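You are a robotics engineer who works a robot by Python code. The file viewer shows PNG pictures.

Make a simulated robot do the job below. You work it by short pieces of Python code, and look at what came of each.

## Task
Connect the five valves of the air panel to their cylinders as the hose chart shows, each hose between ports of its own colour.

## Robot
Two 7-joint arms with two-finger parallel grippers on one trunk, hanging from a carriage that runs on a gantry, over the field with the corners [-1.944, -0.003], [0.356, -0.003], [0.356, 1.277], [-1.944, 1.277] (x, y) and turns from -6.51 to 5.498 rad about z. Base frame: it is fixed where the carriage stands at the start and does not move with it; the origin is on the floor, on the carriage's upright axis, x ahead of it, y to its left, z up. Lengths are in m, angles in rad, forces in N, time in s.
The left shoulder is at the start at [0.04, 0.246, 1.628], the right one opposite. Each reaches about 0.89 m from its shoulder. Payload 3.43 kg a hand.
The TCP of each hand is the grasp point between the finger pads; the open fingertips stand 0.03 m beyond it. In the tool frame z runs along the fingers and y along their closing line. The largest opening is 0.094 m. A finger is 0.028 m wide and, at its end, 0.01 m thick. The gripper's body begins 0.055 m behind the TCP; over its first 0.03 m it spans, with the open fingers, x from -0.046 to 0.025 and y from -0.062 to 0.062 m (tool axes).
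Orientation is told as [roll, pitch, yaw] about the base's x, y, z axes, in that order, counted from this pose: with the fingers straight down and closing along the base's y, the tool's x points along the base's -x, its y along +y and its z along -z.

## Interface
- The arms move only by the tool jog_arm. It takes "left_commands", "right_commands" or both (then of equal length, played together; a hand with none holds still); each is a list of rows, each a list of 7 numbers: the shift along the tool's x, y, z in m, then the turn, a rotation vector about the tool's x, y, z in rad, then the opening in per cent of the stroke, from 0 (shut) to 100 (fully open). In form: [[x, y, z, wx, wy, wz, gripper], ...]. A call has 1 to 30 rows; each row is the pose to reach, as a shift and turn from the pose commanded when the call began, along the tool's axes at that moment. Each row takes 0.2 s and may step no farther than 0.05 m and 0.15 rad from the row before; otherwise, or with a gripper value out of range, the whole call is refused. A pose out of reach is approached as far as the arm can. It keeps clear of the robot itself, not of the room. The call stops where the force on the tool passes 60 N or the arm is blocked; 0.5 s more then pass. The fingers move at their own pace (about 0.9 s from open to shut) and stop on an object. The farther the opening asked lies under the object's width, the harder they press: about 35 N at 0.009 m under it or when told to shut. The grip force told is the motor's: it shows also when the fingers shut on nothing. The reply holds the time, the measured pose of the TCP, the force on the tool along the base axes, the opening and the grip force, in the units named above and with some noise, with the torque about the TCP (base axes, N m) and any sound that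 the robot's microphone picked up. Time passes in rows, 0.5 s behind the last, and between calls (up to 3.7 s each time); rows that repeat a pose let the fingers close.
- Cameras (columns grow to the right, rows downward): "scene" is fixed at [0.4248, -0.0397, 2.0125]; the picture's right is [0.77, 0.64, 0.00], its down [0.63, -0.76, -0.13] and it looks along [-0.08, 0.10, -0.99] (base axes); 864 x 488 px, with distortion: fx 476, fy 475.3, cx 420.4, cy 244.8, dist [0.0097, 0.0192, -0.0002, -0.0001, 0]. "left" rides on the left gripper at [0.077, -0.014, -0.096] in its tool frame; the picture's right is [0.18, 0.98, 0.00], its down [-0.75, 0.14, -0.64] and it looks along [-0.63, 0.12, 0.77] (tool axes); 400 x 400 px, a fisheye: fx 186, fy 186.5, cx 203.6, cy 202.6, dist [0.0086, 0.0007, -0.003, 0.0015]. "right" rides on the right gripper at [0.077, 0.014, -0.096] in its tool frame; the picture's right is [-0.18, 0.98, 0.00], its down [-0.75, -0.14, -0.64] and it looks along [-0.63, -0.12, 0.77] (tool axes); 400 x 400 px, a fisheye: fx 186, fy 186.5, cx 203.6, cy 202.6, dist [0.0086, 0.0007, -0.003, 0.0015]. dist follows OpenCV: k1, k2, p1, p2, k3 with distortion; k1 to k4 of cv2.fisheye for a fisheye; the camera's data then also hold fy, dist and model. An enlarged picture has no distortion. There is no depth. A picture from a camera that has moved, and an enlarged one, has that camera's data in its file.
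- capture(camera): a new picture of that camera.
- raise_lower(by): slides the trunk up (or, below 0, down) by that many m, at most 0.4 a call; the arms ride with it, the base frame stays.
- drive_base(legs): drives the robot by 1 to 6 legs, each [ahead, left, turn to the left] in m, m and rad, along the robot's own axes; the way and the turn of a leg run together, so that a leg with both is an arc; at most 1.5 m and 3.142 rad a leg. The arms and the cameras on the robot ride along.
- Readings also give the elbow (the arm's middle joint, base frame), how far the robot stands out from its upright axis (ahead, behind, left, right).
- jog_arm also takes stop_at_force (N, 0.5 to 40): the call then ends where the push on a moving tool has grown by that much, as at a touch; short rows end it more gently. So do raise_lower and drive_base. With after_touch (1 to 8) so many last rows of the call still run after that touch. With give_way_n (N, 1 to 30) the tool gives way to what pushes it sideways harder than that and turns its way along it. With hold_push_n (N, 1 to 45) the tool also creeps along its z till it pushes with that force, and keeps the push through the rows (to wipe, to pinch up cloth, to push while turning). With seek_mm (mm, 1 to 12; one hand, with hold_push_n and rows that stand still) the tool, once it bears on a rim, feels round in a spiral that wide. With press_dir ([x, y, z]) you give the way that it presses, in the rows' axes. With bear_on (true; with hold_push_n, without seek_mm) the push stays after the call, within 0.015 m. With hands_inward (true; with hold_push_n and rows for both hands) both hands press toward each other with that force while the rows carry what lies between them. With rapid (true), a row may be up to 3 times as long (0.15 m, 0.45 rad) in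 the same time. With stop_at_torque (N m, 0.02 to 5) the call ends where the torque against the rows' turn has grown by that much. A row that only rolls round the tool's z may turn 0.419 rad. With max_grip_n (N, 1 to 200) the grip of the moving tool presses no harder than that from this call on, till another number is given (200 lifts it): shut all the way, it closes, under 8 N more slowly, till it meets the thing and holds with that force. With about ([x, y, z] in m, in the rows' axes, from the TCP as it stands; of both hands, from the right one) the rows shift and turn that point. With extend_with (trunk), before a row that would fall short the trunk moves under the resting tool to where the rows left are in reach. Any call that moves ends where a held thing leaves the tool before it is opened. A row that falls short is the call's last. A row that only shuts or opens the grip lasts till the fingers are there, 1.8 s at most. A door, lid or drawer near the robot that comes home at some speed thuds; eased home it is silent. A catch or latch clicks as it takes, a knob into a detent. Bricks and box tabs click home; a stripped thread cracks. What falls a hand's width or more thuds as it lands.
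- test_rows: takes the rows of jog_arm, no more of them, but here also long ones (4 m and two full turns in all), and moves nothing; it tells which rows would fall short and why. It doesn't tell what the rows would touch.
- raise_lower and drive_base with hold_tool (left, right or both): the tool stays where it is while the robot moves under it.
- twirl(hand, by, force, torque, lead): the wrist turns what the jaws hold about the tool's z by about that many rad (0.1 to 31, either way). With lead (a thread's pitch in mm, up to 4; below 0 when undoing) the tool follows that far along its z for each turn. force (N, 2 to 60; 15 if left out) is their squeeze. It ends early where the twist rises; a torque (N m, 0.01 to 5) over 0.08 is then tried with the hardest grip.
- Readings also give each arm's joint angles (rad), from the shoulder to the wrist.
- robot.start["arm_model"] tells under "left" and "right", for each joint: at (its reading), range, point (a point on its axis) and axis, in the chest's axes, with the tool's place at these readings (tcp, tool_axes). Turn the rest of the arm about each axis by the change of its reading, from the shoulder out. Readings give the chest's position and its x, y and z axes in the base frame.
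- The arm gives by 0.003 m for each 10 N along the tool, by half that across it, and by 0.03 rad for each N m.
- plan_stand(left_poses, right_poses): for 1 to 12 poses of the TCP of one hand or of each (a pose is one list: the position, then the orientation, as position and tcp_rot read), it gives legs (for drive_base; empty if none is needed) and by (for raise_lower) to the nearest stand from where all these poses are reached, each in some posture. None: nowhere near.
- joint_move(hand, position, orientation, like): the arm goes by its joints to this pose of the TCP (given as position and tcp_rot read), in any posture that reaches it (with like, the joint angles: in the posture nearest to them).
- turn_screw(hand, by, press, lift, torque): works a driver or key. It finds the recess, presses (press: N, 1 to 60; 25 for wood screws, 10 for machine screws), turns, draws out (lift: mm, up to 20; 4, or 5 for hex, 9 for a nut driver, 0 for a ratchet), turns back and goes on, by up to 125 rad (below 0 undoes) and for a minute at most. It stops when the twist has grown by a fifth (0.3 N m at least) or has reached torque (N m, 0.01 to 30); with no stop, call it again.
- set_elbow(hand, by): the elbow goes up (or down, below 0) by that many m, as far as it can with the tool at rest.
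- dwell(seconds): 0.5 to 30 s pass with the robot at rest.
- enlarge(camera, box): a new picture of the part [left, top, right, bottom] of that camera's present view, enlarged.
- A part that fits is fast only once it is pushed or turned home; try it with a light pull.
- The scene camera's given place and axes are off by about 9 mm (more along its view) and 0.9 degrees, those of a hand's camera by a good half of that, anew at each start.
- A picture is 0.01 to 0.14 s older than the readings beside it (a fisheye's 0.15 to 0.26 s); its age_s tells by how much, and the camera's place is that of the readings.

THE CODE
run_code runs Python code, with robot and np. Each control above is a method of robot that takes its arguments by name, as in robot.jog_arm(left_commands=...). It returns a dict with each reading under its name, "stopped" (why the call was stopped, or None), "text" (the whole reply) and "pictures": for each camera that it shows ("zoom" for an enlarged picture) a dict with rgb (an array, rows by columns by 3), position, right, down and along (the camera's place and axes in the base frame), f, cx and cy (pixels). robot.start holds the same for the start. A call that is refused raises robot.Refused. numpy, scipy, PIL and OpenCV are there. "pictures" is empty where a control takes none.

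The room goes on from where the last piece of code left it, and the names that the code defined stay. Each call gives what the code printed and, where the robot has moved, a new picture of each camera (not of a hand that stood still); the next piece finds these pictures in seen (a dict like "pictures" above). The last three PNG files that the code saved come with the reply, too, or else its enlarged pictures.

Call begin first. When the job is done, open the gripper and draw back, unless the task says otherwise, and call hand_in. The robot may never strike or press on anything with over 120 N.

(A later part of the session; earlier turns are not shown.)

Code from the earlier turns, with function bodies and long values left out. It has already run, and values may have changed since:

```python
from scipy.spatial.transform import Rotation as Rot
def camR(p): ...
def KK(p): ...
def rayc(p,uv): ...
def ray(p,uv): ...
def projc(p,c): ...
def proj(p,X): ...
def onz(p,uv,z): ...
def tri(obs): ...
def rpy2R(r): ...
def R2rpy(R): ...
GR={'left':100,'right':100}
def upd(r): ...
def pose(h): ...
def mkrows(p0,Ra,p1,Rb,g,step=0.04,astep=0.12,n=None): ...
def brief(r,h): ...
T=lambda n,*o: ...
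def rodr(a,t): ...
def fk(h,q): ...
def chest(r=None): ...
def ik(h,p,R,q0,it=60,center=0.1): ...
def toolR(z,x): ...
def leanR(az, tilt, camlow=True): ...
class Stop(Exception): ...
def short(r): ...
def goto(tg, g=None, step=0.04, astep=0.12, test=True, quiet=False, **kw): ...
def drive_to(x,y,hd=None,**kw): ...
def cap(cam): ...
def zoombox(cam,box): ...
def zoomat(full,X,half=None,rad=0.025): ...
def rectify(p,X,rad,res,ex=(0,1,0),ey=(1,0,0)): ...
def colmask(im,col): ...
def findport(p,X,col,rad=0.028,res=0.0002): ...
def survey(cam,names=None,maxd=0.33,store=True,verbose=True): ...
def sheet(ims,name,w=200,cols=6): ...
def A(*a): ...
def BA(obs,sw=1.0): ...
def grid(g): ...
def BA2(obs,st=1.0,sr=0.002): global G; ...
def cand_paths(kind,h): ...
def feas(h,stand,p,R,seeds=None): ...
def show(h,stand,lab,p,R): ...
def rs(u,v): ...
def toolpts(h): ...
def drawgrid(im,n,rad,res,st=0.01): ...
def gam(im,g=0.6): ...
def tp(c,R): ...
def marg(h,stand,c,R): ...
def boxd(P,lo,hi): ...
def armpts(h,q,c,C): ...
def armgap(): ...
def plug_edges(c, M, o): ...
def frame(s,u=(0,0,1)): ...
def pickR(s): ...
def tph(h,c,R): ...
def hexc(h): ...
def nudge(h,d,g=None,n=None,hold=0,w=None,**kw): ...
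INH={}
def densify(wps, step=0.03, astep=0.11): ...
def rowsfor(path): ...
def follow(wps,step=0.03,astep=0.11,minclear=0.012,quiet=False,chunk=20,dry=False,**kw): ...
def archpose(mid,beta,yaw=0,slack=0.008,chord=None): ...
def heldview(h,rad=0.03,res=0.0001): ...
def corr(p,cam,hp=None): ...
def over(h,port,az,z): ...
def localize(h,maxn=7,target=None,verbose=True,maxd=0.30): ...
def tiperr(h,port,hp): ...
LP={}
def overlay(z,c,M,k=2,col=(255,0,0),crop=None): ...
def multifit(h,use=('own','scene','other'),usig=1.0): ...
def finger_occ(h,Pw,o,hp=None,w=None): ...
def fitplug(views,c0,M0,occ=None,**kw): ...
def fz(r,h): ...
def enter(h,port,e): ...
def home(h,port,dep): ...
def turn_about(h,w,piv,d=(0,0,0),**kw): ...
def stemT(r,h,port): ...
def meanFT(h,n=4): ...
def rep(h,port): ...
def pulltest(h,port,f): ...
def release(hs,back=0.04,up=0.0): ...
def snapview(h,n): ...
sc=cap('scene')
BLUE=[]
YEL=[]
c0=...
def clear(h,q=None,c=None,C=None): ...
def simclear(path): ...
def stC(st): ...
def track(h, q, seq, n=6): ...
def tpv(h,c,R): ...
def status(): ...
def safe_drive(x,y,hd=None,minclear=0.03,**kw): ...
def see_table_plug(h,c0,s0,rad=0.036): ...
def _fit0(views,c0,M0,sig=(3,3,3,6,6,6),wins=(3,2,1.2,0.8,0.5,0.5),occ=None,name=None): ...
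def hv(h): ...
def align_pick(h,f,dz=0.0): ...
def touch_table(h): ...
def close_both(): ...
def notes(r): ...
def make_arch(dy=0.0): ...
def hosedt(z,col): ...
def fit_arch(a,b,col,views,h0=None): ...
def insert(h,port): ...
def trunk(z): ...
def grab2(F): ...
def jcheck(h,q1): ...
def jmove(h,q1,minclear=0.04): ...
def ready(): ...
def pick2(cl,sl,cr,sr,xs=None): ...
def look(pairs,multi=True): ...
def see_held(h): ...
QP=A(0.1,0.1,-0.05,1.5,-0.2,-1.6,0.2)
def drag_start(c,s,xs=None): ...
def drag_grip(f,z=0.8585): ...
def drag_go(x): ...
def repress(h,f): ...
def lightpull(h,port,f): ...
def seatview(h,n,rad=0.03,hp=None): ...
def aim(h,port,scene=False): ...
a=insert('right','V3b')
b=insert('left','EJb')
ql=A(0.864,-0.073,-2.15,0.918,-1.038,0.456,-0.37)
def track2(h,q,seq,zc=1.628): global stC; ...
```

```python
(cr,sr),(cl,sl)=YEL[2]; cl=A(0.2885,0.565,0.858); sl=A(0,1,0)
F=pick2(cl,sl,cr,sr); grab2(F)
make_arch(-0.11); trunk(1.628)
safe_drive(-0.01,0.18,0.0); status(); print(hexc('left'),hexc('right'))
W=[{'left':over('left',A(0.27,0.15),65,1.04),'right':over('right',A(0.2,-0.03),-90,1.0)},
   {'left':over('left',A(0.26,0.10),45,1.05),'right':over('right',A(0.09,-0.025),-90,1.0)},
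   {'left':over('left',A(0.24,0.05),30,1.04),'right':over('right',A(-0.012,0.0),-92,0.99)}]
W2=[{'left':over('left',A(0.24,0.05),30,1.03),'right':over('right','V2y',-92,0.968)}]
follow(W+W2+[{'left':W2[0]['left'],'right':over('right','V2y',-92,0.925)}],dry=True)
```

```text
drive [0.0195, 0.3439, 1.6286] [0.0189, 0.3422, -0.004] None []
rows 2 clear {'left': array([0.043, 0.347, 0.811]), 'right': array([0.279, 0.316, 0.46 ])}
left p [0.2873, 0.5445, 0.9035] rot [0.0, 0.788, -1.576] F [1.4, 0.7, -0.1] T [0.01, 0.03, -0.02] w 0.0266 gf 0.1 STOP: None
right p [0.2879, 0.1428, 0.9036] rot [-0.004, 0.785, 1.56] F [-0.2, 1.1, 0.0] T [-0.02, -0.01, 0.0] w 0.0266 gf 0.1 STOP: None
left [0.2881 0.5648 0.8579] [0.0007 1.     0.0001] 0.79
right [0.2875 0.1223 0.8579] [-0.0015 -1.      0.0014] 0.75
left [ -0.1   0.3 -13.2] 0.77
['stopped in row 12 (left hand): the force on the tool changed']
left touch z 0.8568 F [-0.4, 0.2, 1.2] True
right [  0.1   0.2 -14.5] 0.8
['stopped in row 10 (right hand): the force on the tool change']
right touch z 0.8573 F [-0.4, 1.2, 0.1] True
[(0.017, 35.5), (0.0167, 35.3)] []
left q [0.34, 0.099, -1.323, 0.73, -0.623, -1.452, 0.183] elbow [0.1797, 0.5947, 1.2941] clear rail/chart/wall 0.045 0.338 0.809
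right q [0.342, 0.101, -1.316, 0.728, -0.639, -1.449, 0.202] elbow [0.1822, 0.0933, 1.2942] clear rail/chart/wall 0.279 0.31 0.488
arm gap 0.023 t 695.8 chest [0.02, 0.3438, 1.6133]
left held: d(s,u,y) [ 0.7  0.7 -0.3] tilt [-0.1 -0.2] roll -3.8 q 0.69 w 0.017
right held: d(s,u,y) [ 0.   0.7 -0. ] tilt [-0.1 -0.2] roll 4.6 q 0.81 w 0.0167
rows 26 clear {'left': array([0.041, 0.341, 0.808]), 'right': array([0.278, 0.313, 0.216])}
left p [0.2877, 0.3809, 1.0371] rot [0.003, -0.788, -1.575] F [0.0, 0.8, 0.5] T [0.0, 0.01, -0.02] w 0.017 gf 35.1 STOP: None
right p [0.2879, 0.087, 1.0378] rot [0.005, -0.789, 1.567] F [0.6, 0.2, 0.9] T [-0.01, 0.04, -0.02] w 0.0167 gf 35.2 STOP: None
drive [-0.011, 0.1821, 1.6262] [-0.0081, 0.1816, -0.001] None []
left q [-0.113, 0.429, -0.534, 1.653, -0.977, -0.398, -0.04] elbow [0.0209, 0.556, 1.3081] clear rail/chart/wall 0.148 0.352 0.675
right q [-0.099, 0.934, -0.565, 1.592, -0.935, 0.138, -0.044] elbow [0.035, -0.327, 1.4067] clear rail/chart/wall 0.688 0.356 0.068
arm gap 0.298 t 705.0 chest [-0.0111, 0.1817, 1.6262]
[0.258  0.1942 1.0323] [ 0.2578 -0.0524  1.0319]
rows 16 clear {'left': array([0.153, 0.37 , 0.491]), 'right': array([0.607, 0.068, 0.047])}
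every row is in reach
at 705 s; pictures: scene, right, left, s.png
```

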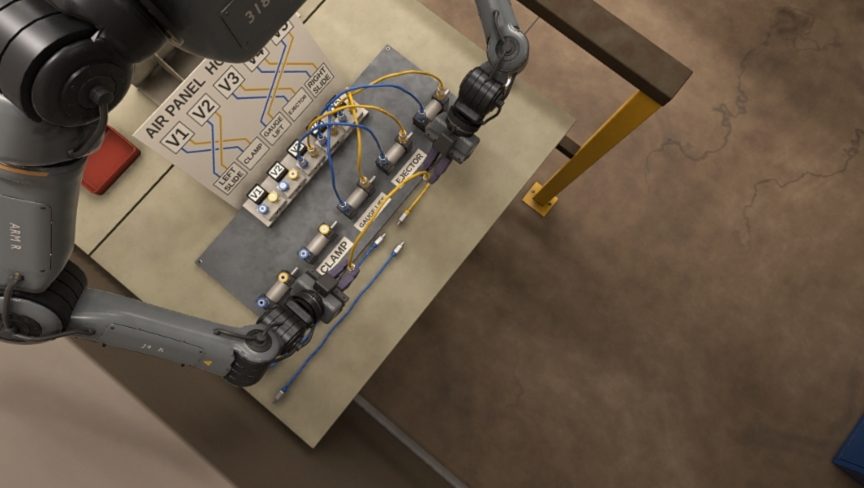

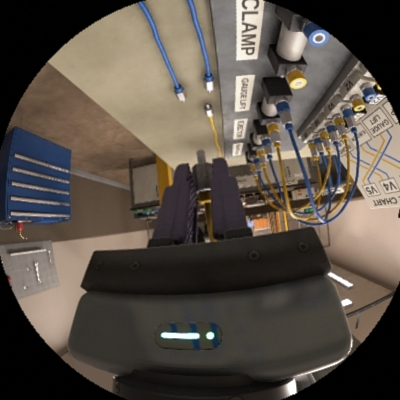

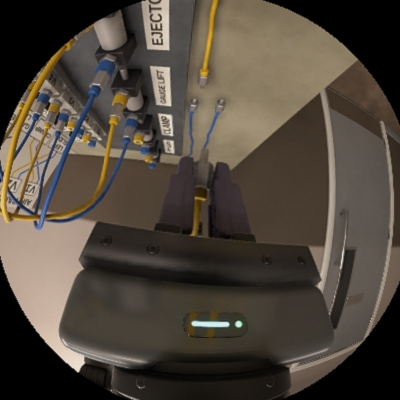

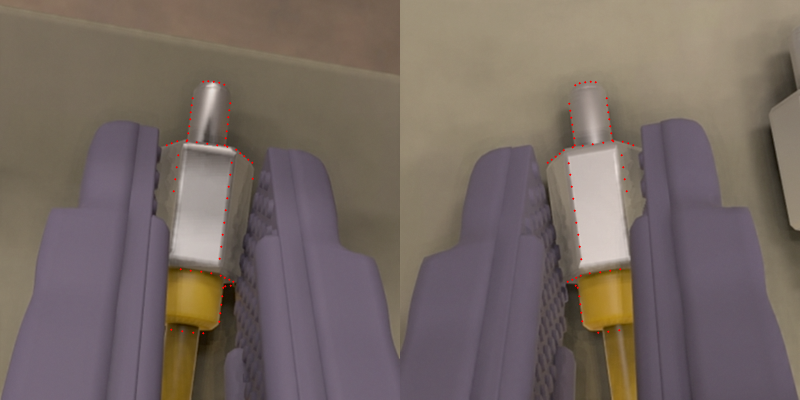

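```python
def follow(wps,step=0.03,astep=0.11,minclear=0.012,quiet=False,chunk=20,dry=False,**kw):
    path=densify(wps,step,astep); sc=simclear(path)
    if not quiet or dry: print('rows',len(path),'clear',sc)
    if dry:
        k=max(1,int(np.ceil(len(path)/30))); print(robot.test_rows(**rowsfor(path[::-1][::k][::-1]))['text']); return
    worst=9
    for i in range(0,len(path),chunk):
        sc=simclear(path[i:i+chunk])
        if min(v.min() for v in sc.values())<minclear: raise Stop(f'clearance from row {i} '+str(sc))
        cmd=rowsfor(path[i:i+chunk]); t=robot.test_rows(**cmd)
        if 'every row is in reach' not in t['text']: raise Stop(f'test (from row {i}): '+t['text'])
        r=upd(robot.jog_arm(**cmd,**kw)); worst=min(worst,clear('right')[2])
        if notes(r): print(notes(r))
        if r['stopped'] or short(r):
            for h in path[0]: brief(r,h)
            raise Stop(str(r['stopped']))
    if not quiet:
        for h in path[0]: brief(r,h)
        print('least wall gap seen',worst)
    return r
r=upd(robot.set_elbow(hand='right',by=-0.015)); print(notes(r)); status()
follow(W,step=0.025,astep=0.08,chunk=4,minclear=0.03)
follow(W2,step=0.012,minclear=0.03); upd(robot.dwell(seconds=0.7)); status()
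look((('right','V2y'),))
```

```text
[]
left q [-0.113, 0.429, -0.534, 1.651, -0.977, -0.396, -0.042] elbow [0.023, 0.5552, 1.3091] clear rail/chart/wall 0.148 0.354 0.675
right q [-0.147, 0.874, -0.452, 1.573, -1.018, 0.093, -0.093] elbow [0.0247, -0.318, 1.3941] clear rail/chart/wall 0.687 0.356 0.08
arm gap 0.298 t 705.7 chest [-0.0093, 0.1818, 1.6268]
rows 16 clear {'left': array([0.151, 0.365, 0.491]), 'right': array([0.635, 0.108, 0.047])}
left p [0.2611, 0.0608, 1.0597] rot [0.001, -0.786, -2.618] F [0.3, -0.3, -0.5] T [0.0, -0.01, -0.02] w 0.017 gf 34.6 STOP: None
right p [-0.0137, -0.0238, 1.0099] rot [-0.005, -0.79, 1.546] F [-0.7, 0.2, -1.3] T [-0.03, 0.01, 0.01] w 0.0167 gf 34.9 STOP: None
least wall gap seen 0.071
rows 3 clear {'left': array([0.343, 0.399, 0.49 ]), 'right': array([0.607, 0.094, 0.082])}
left p [0.2594, 0.0627, 1.0489] rot [0.003, -0.786, -2.618] F [0.2, -0.1, 0.4] T [0.04, 0.0, -0.02] w 0.017 gf 34.8 STOP: None
right p [-0.0143, 0.0044, 0.9875] rot [0.007, -0.782, 1.529] F [-0.3, 0.5, -0.5] T [0.01, -0.01, 0.01] w 0.0167 gf 35.2 STOP: None
least wall gap seen 0.109
left q [0.791, -0.175, -1.55, 0.654, -1.269, 0.18, -0.337] elbow [0.2648, 0.3362, 1.3952] clear rail/chart/wall 0.342 0.398 0.492
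right q [-0.761, 0.759, -0.525, 1.674, -0.508, 0.035, -0.445] elbow [-0.1282, -0.2849, 1.4235] clear rail/chart/wall 0.608 0.093 0.109
arm gap 0.251 t 713.5 chest [-0.0118, 0.1817, 1.6264]
right loc ['V2y', 'V1b', 'V1y', 'V2b', 'CLy'] corr mm/mrad [-0.2 -1.1 -0.1  2.1 -1.6 -2.6] sd [0.08 0.13 0.12] res [0.02 0.02 0.08 0.08 0.01]
right held: d(s,u,y) [-0.   0.7 -0. ] tilt [ 0.1 -0.2] roll 0.0 q 0.83 w 0.0167
right V2y tip-port mm [-0.42 -1.51 19.59] along lean/lat 1.55 0.43 axis [-0.    -0.002 -1.   ]
right ('own', 'scene') d(s,u,y) [0.05 0.72 0.03] tilt [ 0.8 -0.1] tip u 1.06 q 0.76
at 713 s; pictures: scene, right, left, s.png
```

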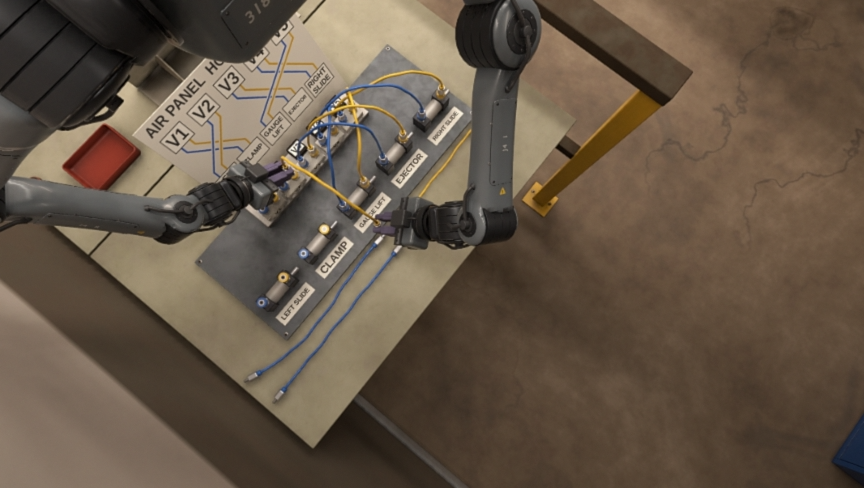

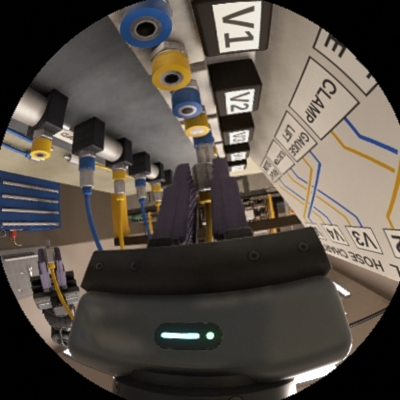

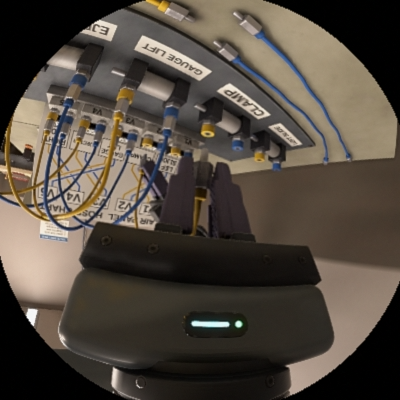

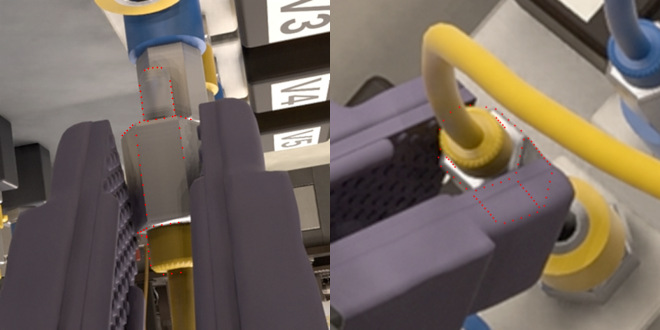

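```python
a=insert('right','V2y'); sheet([a],'s.png',400,1)
release(['right']); status()
follow([{'right':over('right',A(-0.015,-0.03),-92,1.04)}],dry=True)
QT=A(-0.85,0.08,0.0,2.3,-0.3,-1.4,0.9)
m,P,gap=jcheck('right',QT); print(P[::2])
print(clear('right',QT,*stC((0.04,0,-0.3))),stC((0.04,0,-0.3))[0]+stC((0.04,0,-0.3))[1]@fk('right',QT)[0])
```

```text
right loc ['V2y', 'V1b', 'V1y', 'V2b', 'CLy'] corr mm/mrad [-0.2 -1.1 -0.1  2.  -1.5 -2.6] sd [0.08 0.13 0.12] res [0.02 0.02 0.08 0.08 0.01]
right V2y tip-port mm [-0.42 -1.51 19.59] along lean/lat 1.55 0.43 axis [-0.    -0.002 -1.   ]
right loc ['V2y', 'V1b', 'V1y', 'V2b', 'CLy'] corr mm/mrad [ 0.2 -0.6 -1.1  1.8 -1.8 -3.5] sd [0.08 0.13 0.11] res [0.02 0.03 0.08 0.07 0.02]
right V2y tip-port mm [-0.58  1.34  7.94] along lean/lat -1.31 0.65 axis [ 0.    -0.003 -1.   ]
['stopped in row 10 (right hand): the force on the tool change']
right V2y entry depth mm 4.5 F [-0.9, -1.8, -4.0] False
['heard: snap']
right push F [-0.96 -1.69 14.67] hex z 0.9344 [ 0.04 -0.   -0.03]
right push F [-2.11 -1.82 18.72] hex z 0.9343
right light pull F [ 0.55  0.84 -4.08] OK
right repress [-0.07 -0.43 11.75] rest [ 0.38 -0.27  2.64]
[0.0271] []
left q [0.791, -0.175, -1.55, 0.654, -1.269, 0.18, -0.337] elbow [0.2641, 0.3371, 1.3952] clear rail/chart/wall 0.342 0.398 0.492
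right q [-0.75, 0.794, -0.518, 1.628, -0.522, 0.098, -0.443] elbow [-0.12, -0.2963, 1.4253] clear rail/chart/wall 0.635 0.089 0.1
arm gap 0.263 t 731.5 chest [-0.0119, 0.1818, 1.6264]
rows 3 clear {'right': array([0.644, 0.105, 0.023])}
every row is in reach
right clear [0.564 0.089 0.1  ] gap 0.094 tcp min [-0.0151 -0.0516  0.9815] max [0.1597 0.0248 1.1143] end [ 0.1518 -0.0516  1.1143]
[[-0.0151 -0.0234  0.9815]
 [ 0.0273  0.0062  0.9838]
 [ 0.0693  0.022   0.9937]
 [ 0.1069  0.0244  1.0097]
 [ 0.1362  0.0149  1.0307]
 [ 0.1544 -0.0035  1.0556]
 [ 0.1597 -0.027   1.0836]
 [ 0.1518 -0.0516  1.1143]]
(0.795, 0.214, 0.127) [ 0.128  -0.2712  1.116 ]
at 731 s; pictures: scene, right, s.png
```

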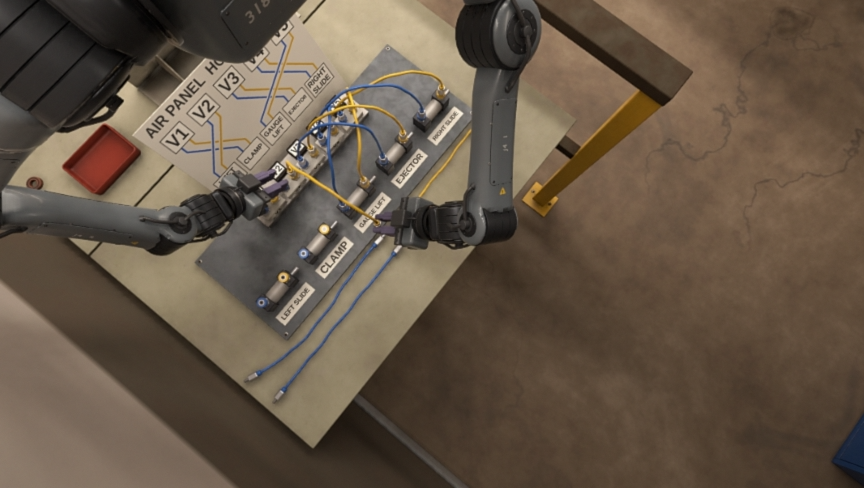

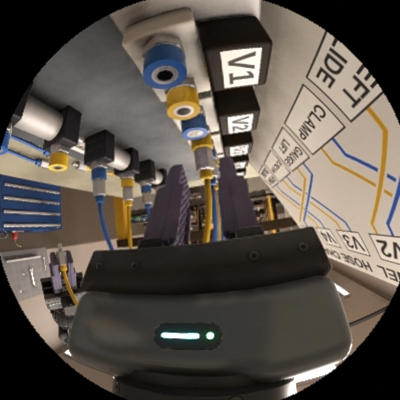

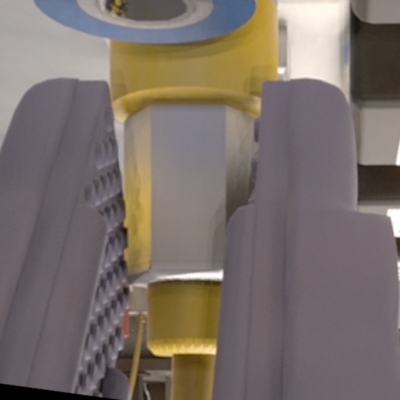

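```python
PARK=[{'right':tph('right',A(-0.01,-0.06,1.0),leanR(-92,25))},{'right':tph('right',A(0.05,-0.11,1.02),leanR(-100,5))},{'right':tph('right',A(0.25,-0.14,1.04),leanR(-115,0))},{'right':tph('right',A(0.42,-0.14,1.05),leanR(-150,0))}]
follow(PARK,dry=True)
follow(PARK,step=0.03,chunk=4,minclear=0.03); status()
QP2=A(0.12,0.1,-0.38,1.55,-0.3,-1.6,0.5)
m,P,gap=jcheck('right',QP2)
print(clear('right',QP2,*stC((0.04,0,-0.3))),stC((0.04,0,-0.3))[0]+stC((0.04,0,-0.3))[1]@fk('right',QP2)[0])
```

```text
rows 21 clear {'right': array([0.642, 0.103, 0.016])}
every row is in reach
rows 21 clear {'right': array([0.642, 0.103, 0.016])}
Traceback (most recent call last):
  File "code97", line 3, in <module>
    follow(PARK,step=0.03,chunk=4,minclear=0.03); status()
    ~~~~~~^^^^^^^^^^^^^^^^^^^^^^^^^^^^^^^^^^^^^^
  File "code95", line 9, in follow
    if min(v.min() for v in sc.values())<minclear: raise Stop(f'clearance from row {i} '+str(sc))
                                                   ^^^^^^^^^^^^^^^^^^^^^^^^^^^^^^^^^^^^^^^^^^^^^^
Stop: clearance from row 0 {'right': array([0.642, 0.103, 0.027])}
at 731 s; pictures: scene
```

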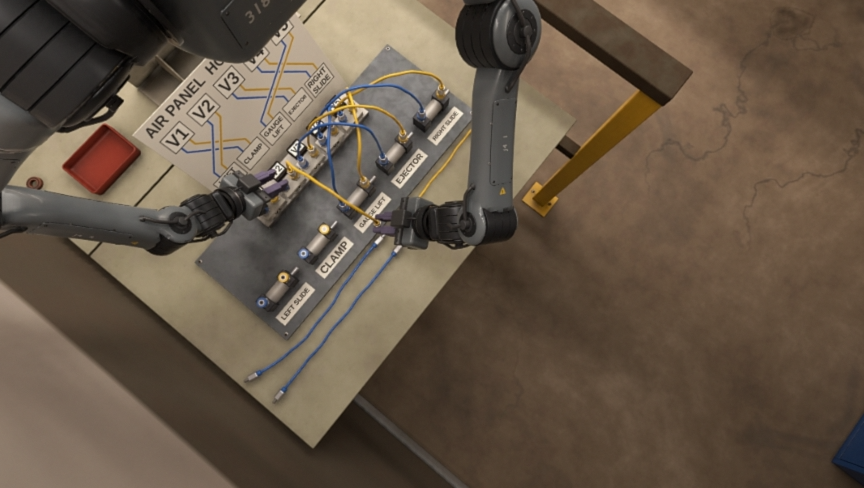

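```python
r=upd(robot.set_elbow(hand='right',by=-0.03)); print(notes(r)); status()
follow(PARK,dry=True)
```

```text
[]
left q [0.791, -0.175, -1.548, 0.654, -1.269, 0.18, -0.337] elbow [0.2641, 0.3371, 1.3952] clear rail/chart/wall 0.343 0.399 0.492
right q [-0.864, 0.377, 0.049, 1.553, -1.025, -0.148, -0.787] elbow [-0.188, -0.1906, 1.3982] clear rail/chart/wall 0.635 0.088 0.183
arm gap 0.265 t 732.9 chest [-0.0118, 0.1816, 1.6264]
rows 21 clear {'right': array([0.599, 0.103, 0.184])}
every row is in reach
at 733 s; pictures: scene
```

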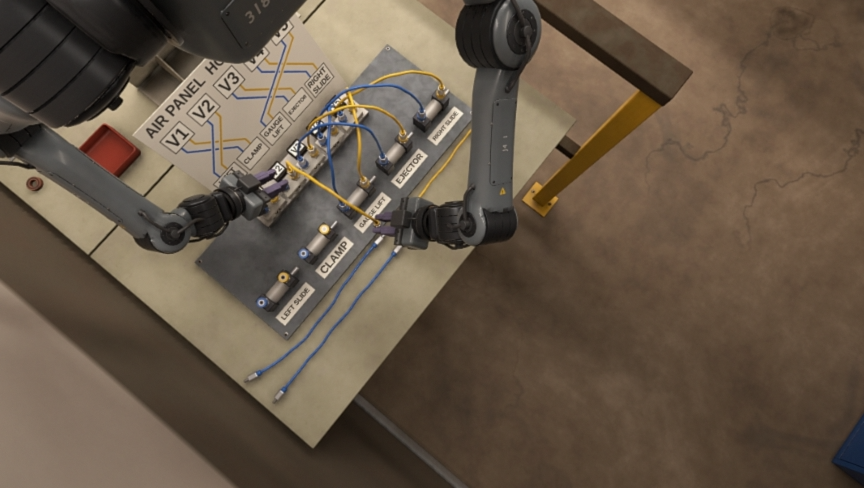

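```python
follow(PARK,step=0.03,chunk=4,minclear=0.03); status()
QP2=A(0.12,0.1,-0.38,1.55,-0.3,-1.6,0.5)
m,P,gap=jcheck('right',QP2)
print(clear('right',QP2,*stC((0.04,0,-0.3))),stC((0.04,0,-0.3))[0]+stC((0.04,0,-0.3))[1]@fk('right',QP2)[0])
print(clear('right',None,*stC((0.04,0,-0.3))))
```

```text
rows 21 clear {'right': array([0.599, 0.103, 0.184])}
right p [0.4189, -0.1435, 1.0836] rot [-0.003, -0.001, 0.516] F [0.8, 0.1, 0.3] T [-0.03, 0.05, -0.01] w 0.0271 gf 0.1 STOP: None
least wall gap seen 0.13
left q [0.791, -0.175, -1.548, 0.654, -1.269, 0.18, -0.337] elbow [0.2625, 0.3369, 1.3979] clear rail/chart/wall 0.343 0.399 0.492
right q [0.394, 0.674, -0.572, 1.401, -1.41, -0.794, 1.257] elbow [0.156, -0.2638, 1.3851] clear rail/chart/wall 0.7 0.449 0.132
arm gap 0.154 t 739.9 chest [-0.0118, 0.1817, 1.6265]
right clear [0.512 0.337 0.132] gap -0.019 tcp min [ 0.4181 -0.1424  1.0753] max [0.4778 0.0376 1.0915] end [0.439  0.0376 1.0915]
(0.815, 0.334, 0.106) [ 0.4286 -0.2701  1.0929]
(0.947, 0.467, -0.091)
at 740 s; pictures: scene, right
```

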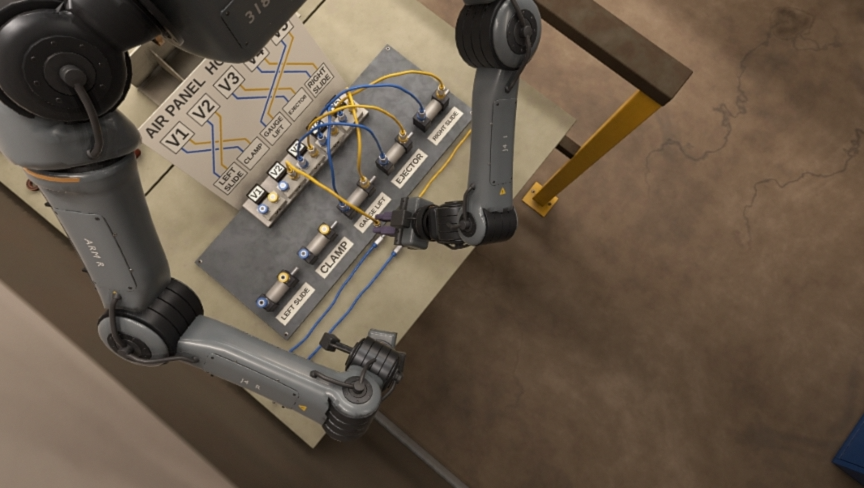

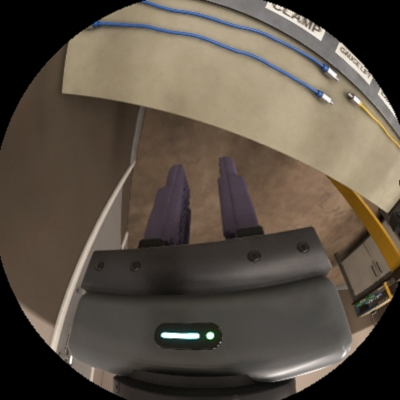

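```python
jmove('right',QP); status()
print(clear('right',None,*stC((0.07,0.01,-0.05))))
r=drive_to(0.07,0.02,hold_tool='left'); upd(robot.dwell(seconds=1)); status(); print(hexc('left'))
WL=[{'left':over('left',A(0.22,-0.06),40,1.03)},{'left':over('left',A(0.17,-0.15),45,1.0)},{'left':over('left','LSy',45,0.985)}]
follow(WL+[{'left':over('left','LSy',45,0.925)}],dry=True)
```

```text
right clear [0.635 0.333 0.132] gap 0.107 tcp min [ 0.4181 -0.1424  1.0814] max [ 0.5106 -0.085   1.0982] end [ 0.452  -0.0912  1.0814]
[] None [0.094, 0.101, -0.056, 1.508, -0.169, -1.602, 0.176]
left q [0.791, -0.175, -1.548, 0.654, -1.269, 0.18, -0.337] elbow [0.2652, 0.3383, 1.3964] clear rail/chart/wall 0.342 0.399 0.492
right q [0.094, 0.101, -0.056, 1.508, -0.169, -1.602, 0.176] elbow [0.0931, -0.0977, 1.293] clear rail/chart/wall 0.64 0.331 0.298
arm gap 0.108 t 742.3 chest [-0.0118, 0.1817, 1.6264]
(0.833, 0.401, 0.122)
drive [0.0703, 0.0168, 1.6265] [0.0728, 0.015, -0.002] None []
left q [0.602, 0.435, -1.445, 1.44, -1.253, -0.023, -0.229] elbow [0.2984, 0.3758, 1.3645] clear rail/chart/wall 0.293 0.399 0.489
right q [0.094, 0.101, -0.058, 1.508, -0.169, -1.6, 0.176] elbow [0.1702, -0.2606, 1.2937] clear rail/chart/wall 0.803 0.408 0.133
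arm gap 0.276 t 747.6 chest [0.0703, 0.0167, 1.6265]
[0.2393 0.0473 1.0295]
rows 12 clear {'left': array([0.304, 0.24 , 0.286])}
every row is in reach
at 748 s; pictures: scene, right, left
```

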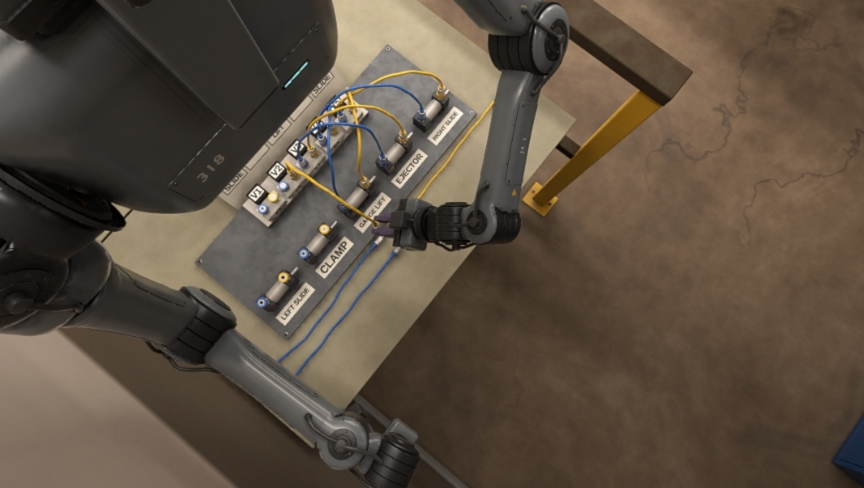

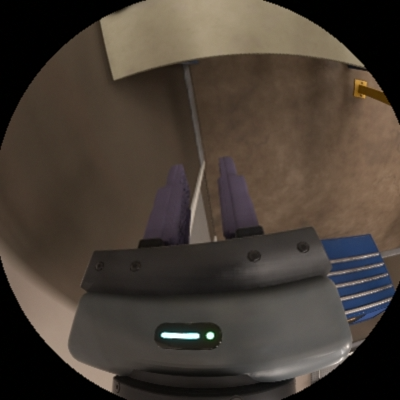

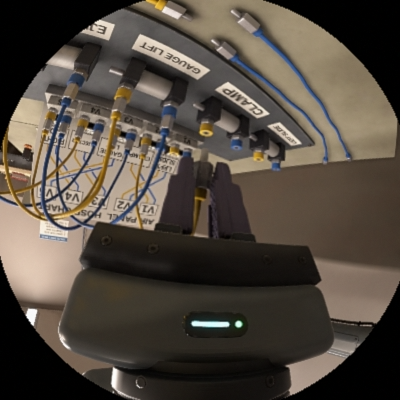

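```python
follow(WL,step=0.02,chunk=6); follow([{'left':over('left','LSy',45,0.968)}],step=0.01); upd(robot.dwell(seconds=0.7)); status()
look((('left','LSy'),))
```

```text
rows 15 clear {'left': array([0.303, 0.275, 0.286])}
left p [0.1492, -0.1555, 1.0044] rot [0.003, -0.788, -2.357] F [-0.7, 0.0, -1.3] T [0.03, 0.01, 0.02] w 0.017 gf 35.3 STOP: None
least wall gap seen 0.133
rows 2 clear {'left': array([0.373, 0.265, 0.285])}
left p [0.1472, -0.1546, 0.9862] rot [0.003, -0.79, -2.358] F [0.1, -0.4, -0.4] T [-0.02, -0.02, 0.01] w 0.017 gf 35.1 STOP: None
least wall gap seen 0.133
left q [0.346, -0.01, -1.536, 1.086, -0.84, -0.223, -0.126] elbow [0.2285, 0.2273, 1.3082] clear rail/chart/wall 0.375 0.264 0.287
right q [0.094, 0.101, -0.058, 1.508, -0.169, -1.6, 0.176] elbow [0.1702, -0.2606, 1.2937] clear rail/chart/wall 0.803 0.408 0.133
arm gap 0.151 t 753.9 chest [0.0703, 0.0167, 1.6265]
left loc ['LSy', 'CLb', 'LSb', 'V1y', 'V1b'] corr mm/mrad [-0.   0.4  0.6  2.2  1.8  0.2] sd [0.1  0.11 0.09] res [0.02 0.02 0.01 0.01 0.01]
left held: d(s,u,y) [ 0.8  0.7 -0.3] tilt [-0.   0.1] roll 0.3 q 0.91 w 0.017
left LSy tip-port mm [-0.72  0.26 18.67] along lean/lat -0.41 -0.71 axis [-0.002 -0.005 -1.   ]
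left ('own', 'scene') d(s,u,y) [ 1.02 -0.08 -0.1 ] tilt [ 0.6 -0.1] tip u 0.16 q 0.66
at 754 s; pictures: scene, left, s.png
```

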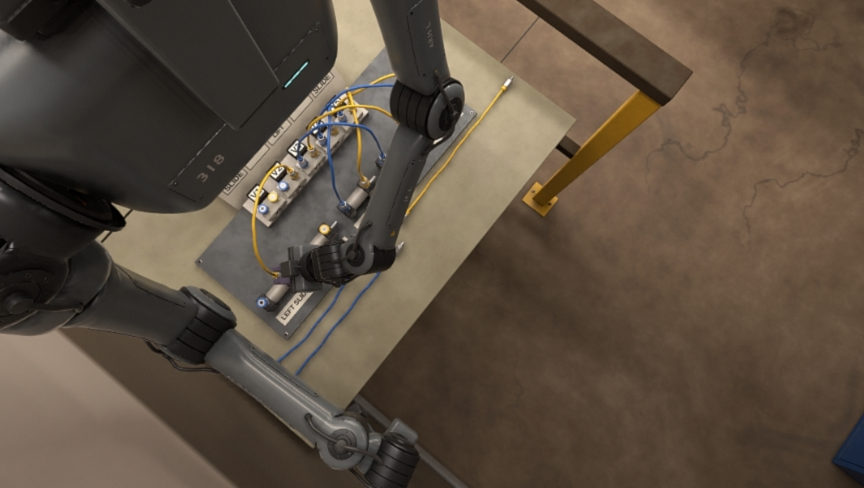

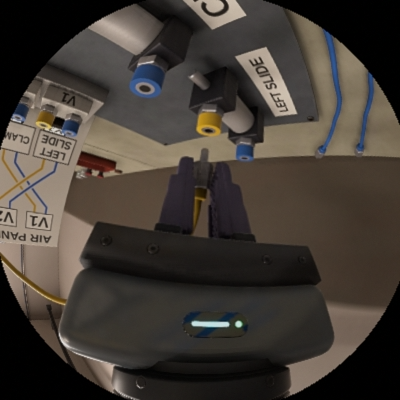

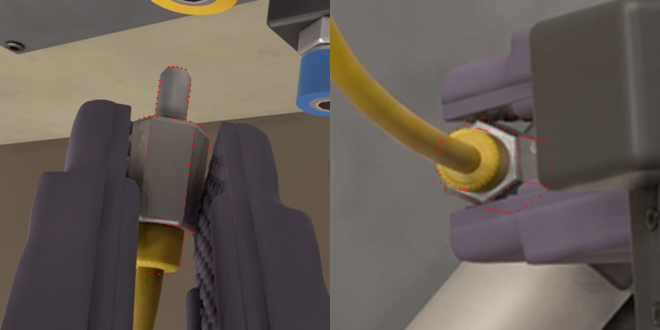

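```python
a=insert('left','LSy'); sheet([a],'a.png',400,1)
release(['left'])
follow([{'left':over('left',A(0.2,-0.12),50,1.0)},{'left':tph('left',A(0.29,-0.02,1.0),leanR(80,20))},{'left':tpv('left',A(0.31,0.03,0.97),leanR(90,0))}],chunk=6); status()
f=drag_start(*BLUE[3][1]); status()
```

```text
left loc ['LSy', 'CLb', 'LSb', 'V1y', 'V1b'] corr mm/mrad [-0.   0.4  0.6  2.2  1.8  0.2] sd [0.1  0.11 0.09] res [0.02 0.02 0.01 0.01 0.01]
left LSy tip-port mm [-0.72  0.26 18.67] along lean/lat -0.4 -0.7 axis [-0.002 -0.005 -1.   ]
left loc ['LSy', 'CLb', 'LSb', 'V1y', 'V1b'] corr mm/mrad [0.1 1.5 0.4 2.7 1.5 0. ] sd [0.1  0.11 0.08] res [0.03 0.01 0.02 0.02 0.03]
left LSy tip-port mm [-0.2  -0.04  9.43] along lean/lat -0.21 -0.12 axis [-0.002 -0.004 -1.   ]
['stopped in row 10 (left hand): the force on the tool changed']
left LSy entry depth mm 4.2 F [0.0, -0.5, -4.2] False
['heard: snap']
left push F [-0.56  5.   16.48] hex z 0.9356 [-0.08  0.09 -0.02]
left push F [-0.82  5.37 17.82] hex z 0.9351
left light pull F [-0.19 -0.84 -3.66] OK
left repress [-0.33  2.52  9.93] rest [-0.49  0.33  6.63]
[0.0268] []
rows 14 clear {'left': array([0.271, 0.296, 0.317])}
left p [0.31, 0.0312, 0.9933] rot [-0.002, -0.008, -1.574] F [-0.3, 0.0, 0.2] T [0.01, 0.0, -0.02] w 0.0268 gf 0.1 STOP: None
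least wall gap seen 0.133
left q [0.34, 0.279, -1.269, 1.473, -1.028, -1.086, 0.656] elbow [0.2307, 0.3242, 1.3145] clear rail/chart/wall 0.295 0.382 0.432
right q [0.094, 0.101, -0.058, 1.508, -0.169, -1.6, 0.176] elbow [0.1702, -0.2606, 1.2937] clear rail/chart/wall 0.803 0.408 0.133
arm gap 0.195 t 775.1 chest [0.0703, 0.0169, 1.6265]
drive [0.0434, 0.0443, 1.6264] [0.0406, 0.0441, -0.001] None []
rows 2 clear {'left': array([0.292, 0.327, 0.448])}
left p [0.2877, 0.0485, 0.9172] rot [0.004, 0.004, -1.558] F [-0.2, 0.4, 0.1] T [-0.03, 0.02, 0.03] w 0.0268 gf 0.1 STOP: None
least wall gap seen 0.161
[0.2881 0.0511 0.858 ] [-0.0057  1.     -0.0025] 0.6815806842238834
left q [0.386, 0.18, -1.44, 1.157, -0.691, -0.909, 0.456] elbow [0.2144, 0.3178, 1.3138] clear rail/chart/wall 0.3 0.328 0.449
right q [0.094, 0.101, -0.056, 1.508, -0.169, -1.6, 0.176] elbow [0.1447, -0.2341, 1.2938] clear rail/chart/wall 0.776 0.381 0.161
arm gap 0.218 t 779.2 chest [0.0431, 0.0445, 1.6264]
at 779 s; pictures: scene, right, left, a.png, s.png
```

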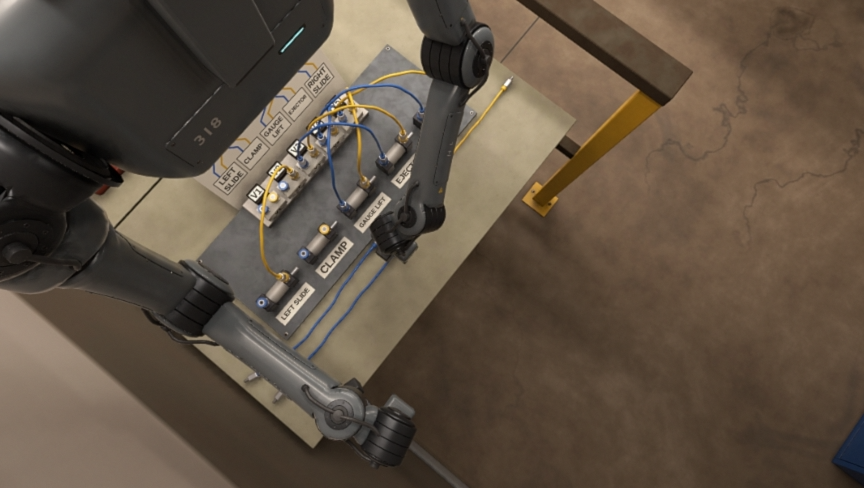

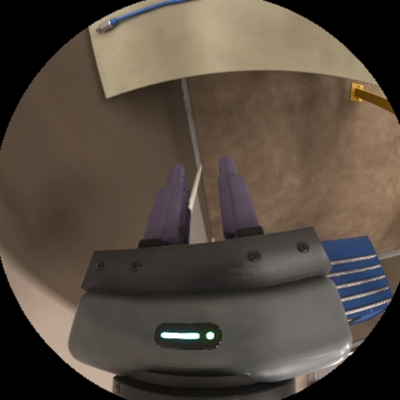

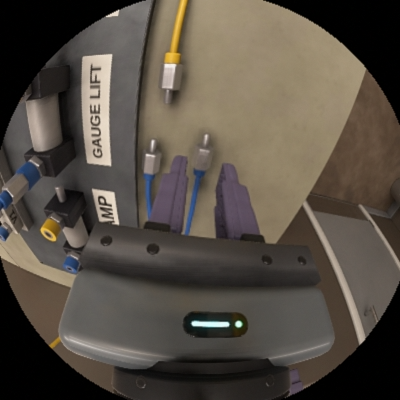

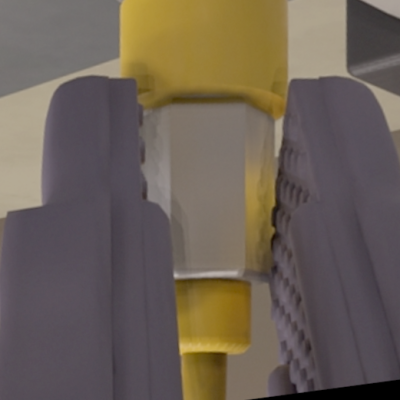

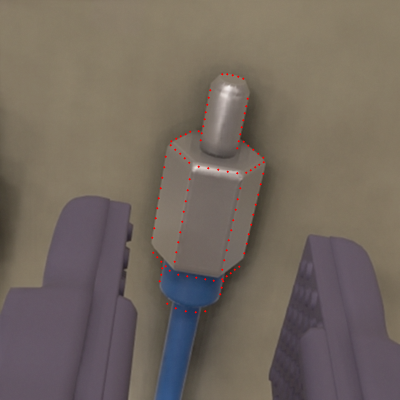

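```python
drag_grip(f); cl=drag_go(0.305)
ready(); sc=cap('scene'); c0=A(0.303,cl[1]-0.4425,0.858)
print(proj(sc,c0))
cr=c0
F=pick2(cl,A(0,1,0),cr,A(0,-1,0))
```

```text
left p [0.2839, 0.0516, 0.8824] rot [0.004, 0.002, -1.558] F [0.0, 0.2, -0.3] T [0.0, 0.02, 0.0] w 0.0268 gf 0.0 STOP: None
left p [0.2839, 0.0517, 0.8823] rot [0.004, 0.004, -1.558] F [-0.2, 0.1, -1.0] T [-0.03, 0.0, -0.01] w 0.0168 gf 35.2 STOP: None
drive [0.0421, 0.2657, 1.6265] [0.0401, 0.2624, 0.0] None []
[0.3032 0.4618 0.8583]
left clear [0.037 0.394 0.778] gap 0.286 tcp min [0.3065 0.443  0.9843] max [0.3593 0.461  0.9969] end [0.354  0.4527 0.9969]
Traceback (most recent call last):
  File "code103", line 2, in <module>
    ready(); sc=cap('scene'); c0=A(0.303,cl[1]-0.4425,0.858)
    ~~~~~^^
  File "code75", line 3, in ready
    if np.abs(np.array(S['last'][h+'_joint angles'])-QR[h]).max()>0.1: jmove(h,QR[h])
                                                                       ~~~~~^^^^^^^^^
  File "code74", line 10, in jmove
    if m.min()<minclear or P[:,2].min()<0.94 or P[:,0].min()<0.24 or gap<0.02: raise Stop('jmove check')
                                                                               ^^^^^^^^^^^^^^^^^^^^^^^^^
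Stop: jmove check
at 797 s; pictures: scene, right, left
```

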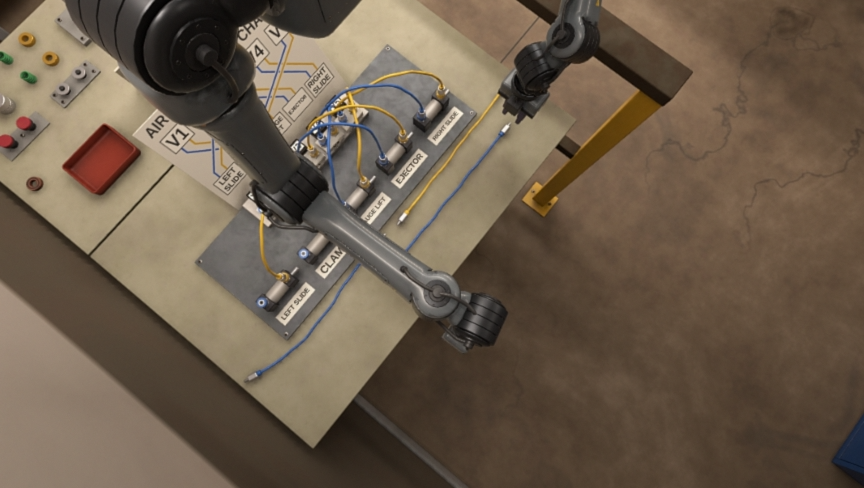

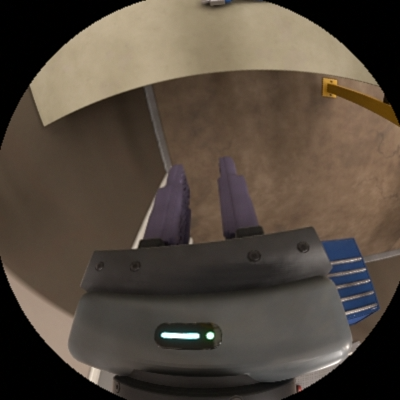

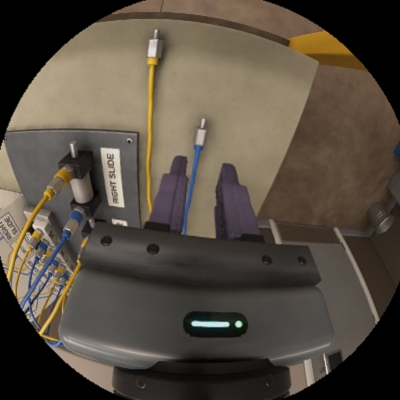

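```python
safe_drive(0.04,0.235); ready(); cr=A(0.302,cl[1]-0.4425,0.858)
F=pick2(cl,A(0,1,0),cr,A(0,-1,0)); grab2(F)
```

```text
drive [0.0393, 0.235, 1.6269] [0.0388, 0.235, 0.001] None []
left clear [0.067 0.383 0.747] gap 0.286 tcp min [0.3023 0.4123 0.9843] max [0.3561 0.4303 0.9974] end [0.3511 0.422  0.9974]
[] None [0.148, 0.358, -0.801, 1.445, -1.03, -1.529, 0.211]
right clear [0.437 0.373 0.286] gap 0.114 tcp min [ 0.3516 -0.0358  0.9969] max [0.5026 0.0538 1.0815] end [0.3516 0.0486 0.9969]
[] None [0.131, 0.361, -0.803, 1.457, -0.93, -1.539, 0.122]
drive [0.0216, 0.2403, 1.6276] [0.0216, 0.2399, 0.001] None []
rows 2 clear {'left': array([0.14 , 0.334, 0.708]), 'right': array([0.381, 0.329, 0.359])}
left p [0.303, 0.4404, 0.9043] rot [-0.003, 0.785, -1.567] F [0.4, -0.2, -1.0] T [0.0, 0.0, 0.01] w 0.027 gf 0.0 STOP: None
right p [0.3026, 0.039, 0.9023] rot [-0.002, 0.785, 1.572] F [-0.2, -1.5, -0.1] T [-0.02, 0.0, 0.01] w 0.0271 gf 0.0 STOP: None
least wall gap seen 0.365
left [0.3027 0.4612 0.858 ] [-0.0064  1.      0.001 ] 0.81
right [0.306  0.018  0.8579] [-0.002  -1.     -0.0001] 0.69
left [ -0.3  -0.8 -13.8] 0.79
['stopped in row 10 (left hand): the force on the tool changed']
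left touch z 0.8566 F [-0.9, 0.3, 0.4] True
right [  0.5   0.1 -16.1] 0.83
['stopped in row 9 (right hand): the force on the tool changed']
right touch z 0.858 F [0.0, -0.5, 0.0] True
[(0.017, 35.4), (0.0168, 35.5)] []
left q [0.361, 0.082, -1.309, 0.691, -0.604, -1.436, 0.145] elbow [0.187, 0.4841, 1.2955] clear rail/chart/wall 0.148 0.328 0.706
right q [0.358, 0.089, -1.309, 0.698, -0.572, -1.442, 0.117] elbow [0.1861, -0.0099, 1.2963] clear rail/chart/wall 0.383 0.326 0.389
arm gap 0.024 t 819.5 chest [0.0207, 0.2397, 1.6119]
left held: d(s,u,y) [ 0.1  0.7 -0.1] tilt [-0.   1.3] roll -4.2 q 0.73 w 0.017
right held: d(s,u,y) [ 0.3  0.7 -0. ] tilt [-0.1  0.2] roll 4.5 q 0.77 w 0.0168
at 820 s; pictures: scene, right, left, s.png
```

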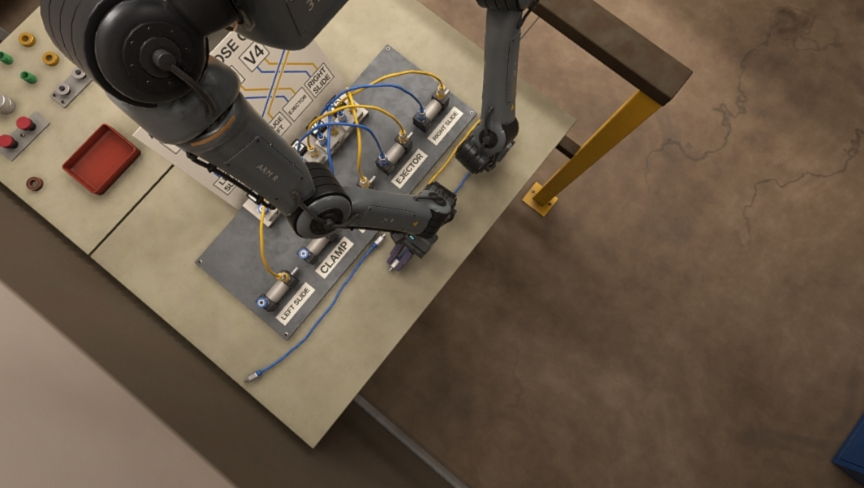

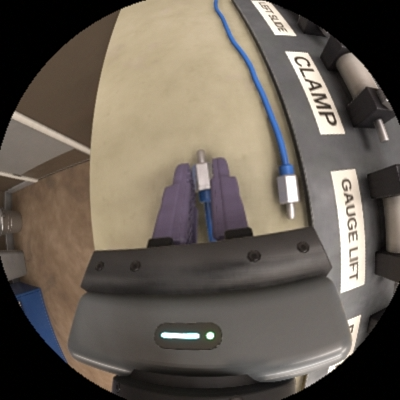

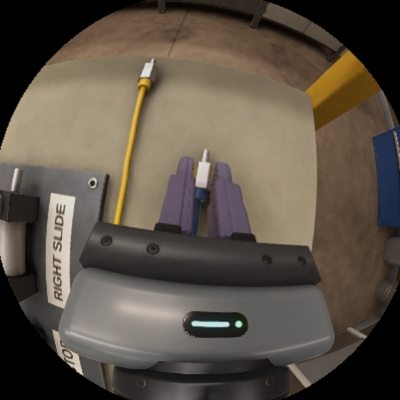

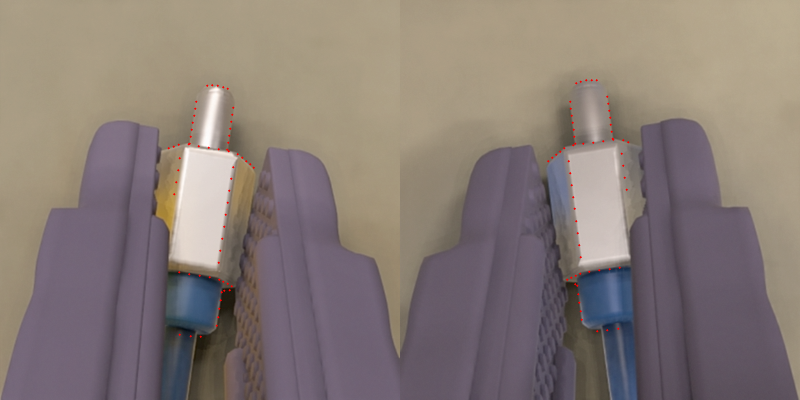

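```python
make_arch(-0.03); trunk(1.628)
follow([{'left':over('left',A(0.34,0.22),75,1.10),'right':over('right',A(0.28,-0.01),-90,1.10)}],step=0.025,chunk=4,minclear=0.04)
r=upd(robot.set_elbow(hand='right',by=-0.03)); print(notes(r))
safe_drive(-0.06,0.22,0.0); status(); print(hexc('left'),hexc('right'))
W=[{'left':over('left',A(0.25,0.15),65,1.12),'right':over('right',A(0.14,-0.035),-92,1.135)},
   {'left':over('left',A(0.225,0.08),55,1.12),'right':over('right',A(0.05,-0.035),-96,1.135)},
   {'left':over('left',A(0.215,0.05),55,1.11),'right':over('right',A(-0.022,-0.03),-100,1.12)}]
W2=[{'left':over('left',A(0.22,0.05),55,1.07),'right':over('right',A(-0.026,-0.022),-100,1.03)},
    {'left':over('left',A(0.225,0.05),55,1.04),'right':over('right',A(-0.02,-0.013),-100,0.985)},
    {'left':over('left',A(0.225,0.05),55,1.03),'right':over('right','V2b',-100,0.968)}]
follow(W+W2,dry=True)
```

```text
rows 26 clear {'left': array([0.073, 0.33 , 0.705]), 'right': array([0.383, 0.326, 0.151])}
left p [0.304, 0.3592, 1.0396] rot [0.007, -0.786, -1.571] F [0.1, 1.1, -0.7] T [0.03, 0.01, 0.0] w 0.017 gf 35.2 STOP: None
right p [0.3035, 0.0614, 1.0363] rot [0.002, -0.786, 1.567] F [-0.4, -0.4, -0.2] T [-0.04, 0.05, -0.01] w 0.0168 gf 34.7 STOP: None
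least wall gap seen 0.196
rows 6 clear {'left': array([0.101, 0.417, 0.698]), 'right': array([0.567, 0.351, 0.089])}
left p [0.3438, 0.2422, 1.1182] rot [0.0, -0.786, -1.836] F [0.2, 0.7, 0.5] T [0.0, -0.03, 0.02] w 0.017 gf 35.1 STOP: None
right p [0.2787, -0.0358, 1.1195] rot [0.0, -0.783, 1.576] F [0.0, 0.2, 0.6] T [-0.01, -0.01, 0.0] w 0.0168 gf 35.2 STOP: None
least wall gap seen 0.126
[]
drive [-0.0646, 0.2199, 1.6267] [-0.065, 0.2187, -0.005] None []
left q [0.281, 0.408, -0.735, 1.585, -1.243, -0.312, 0.161] elbow [0.0877, 0.5813, 1.3264] clear rail/chart/wall 0.168 0.414 0.676
right q [-0.358, 0.759, 0.019, 1.77, -1.342, -0.042, -0.068] elbow [-0.0791, -0.2595, 1.3876] clear rail/chart/wall 0.671 0.284 0.135
arm gap 0.286 t 831.7 chest [-0.0617, 0.2196, 1.6267]
[0.2556 0.1991 1.0981] [ 0.1949 -0.0321  1.1011]
rows 17 clear {'left': array([0.185, 0.368, 0.516]), 'right': array([0.642, 0.078, 0.067])}
every row is in reach
at 832 s; pictures: scene, right, left
```

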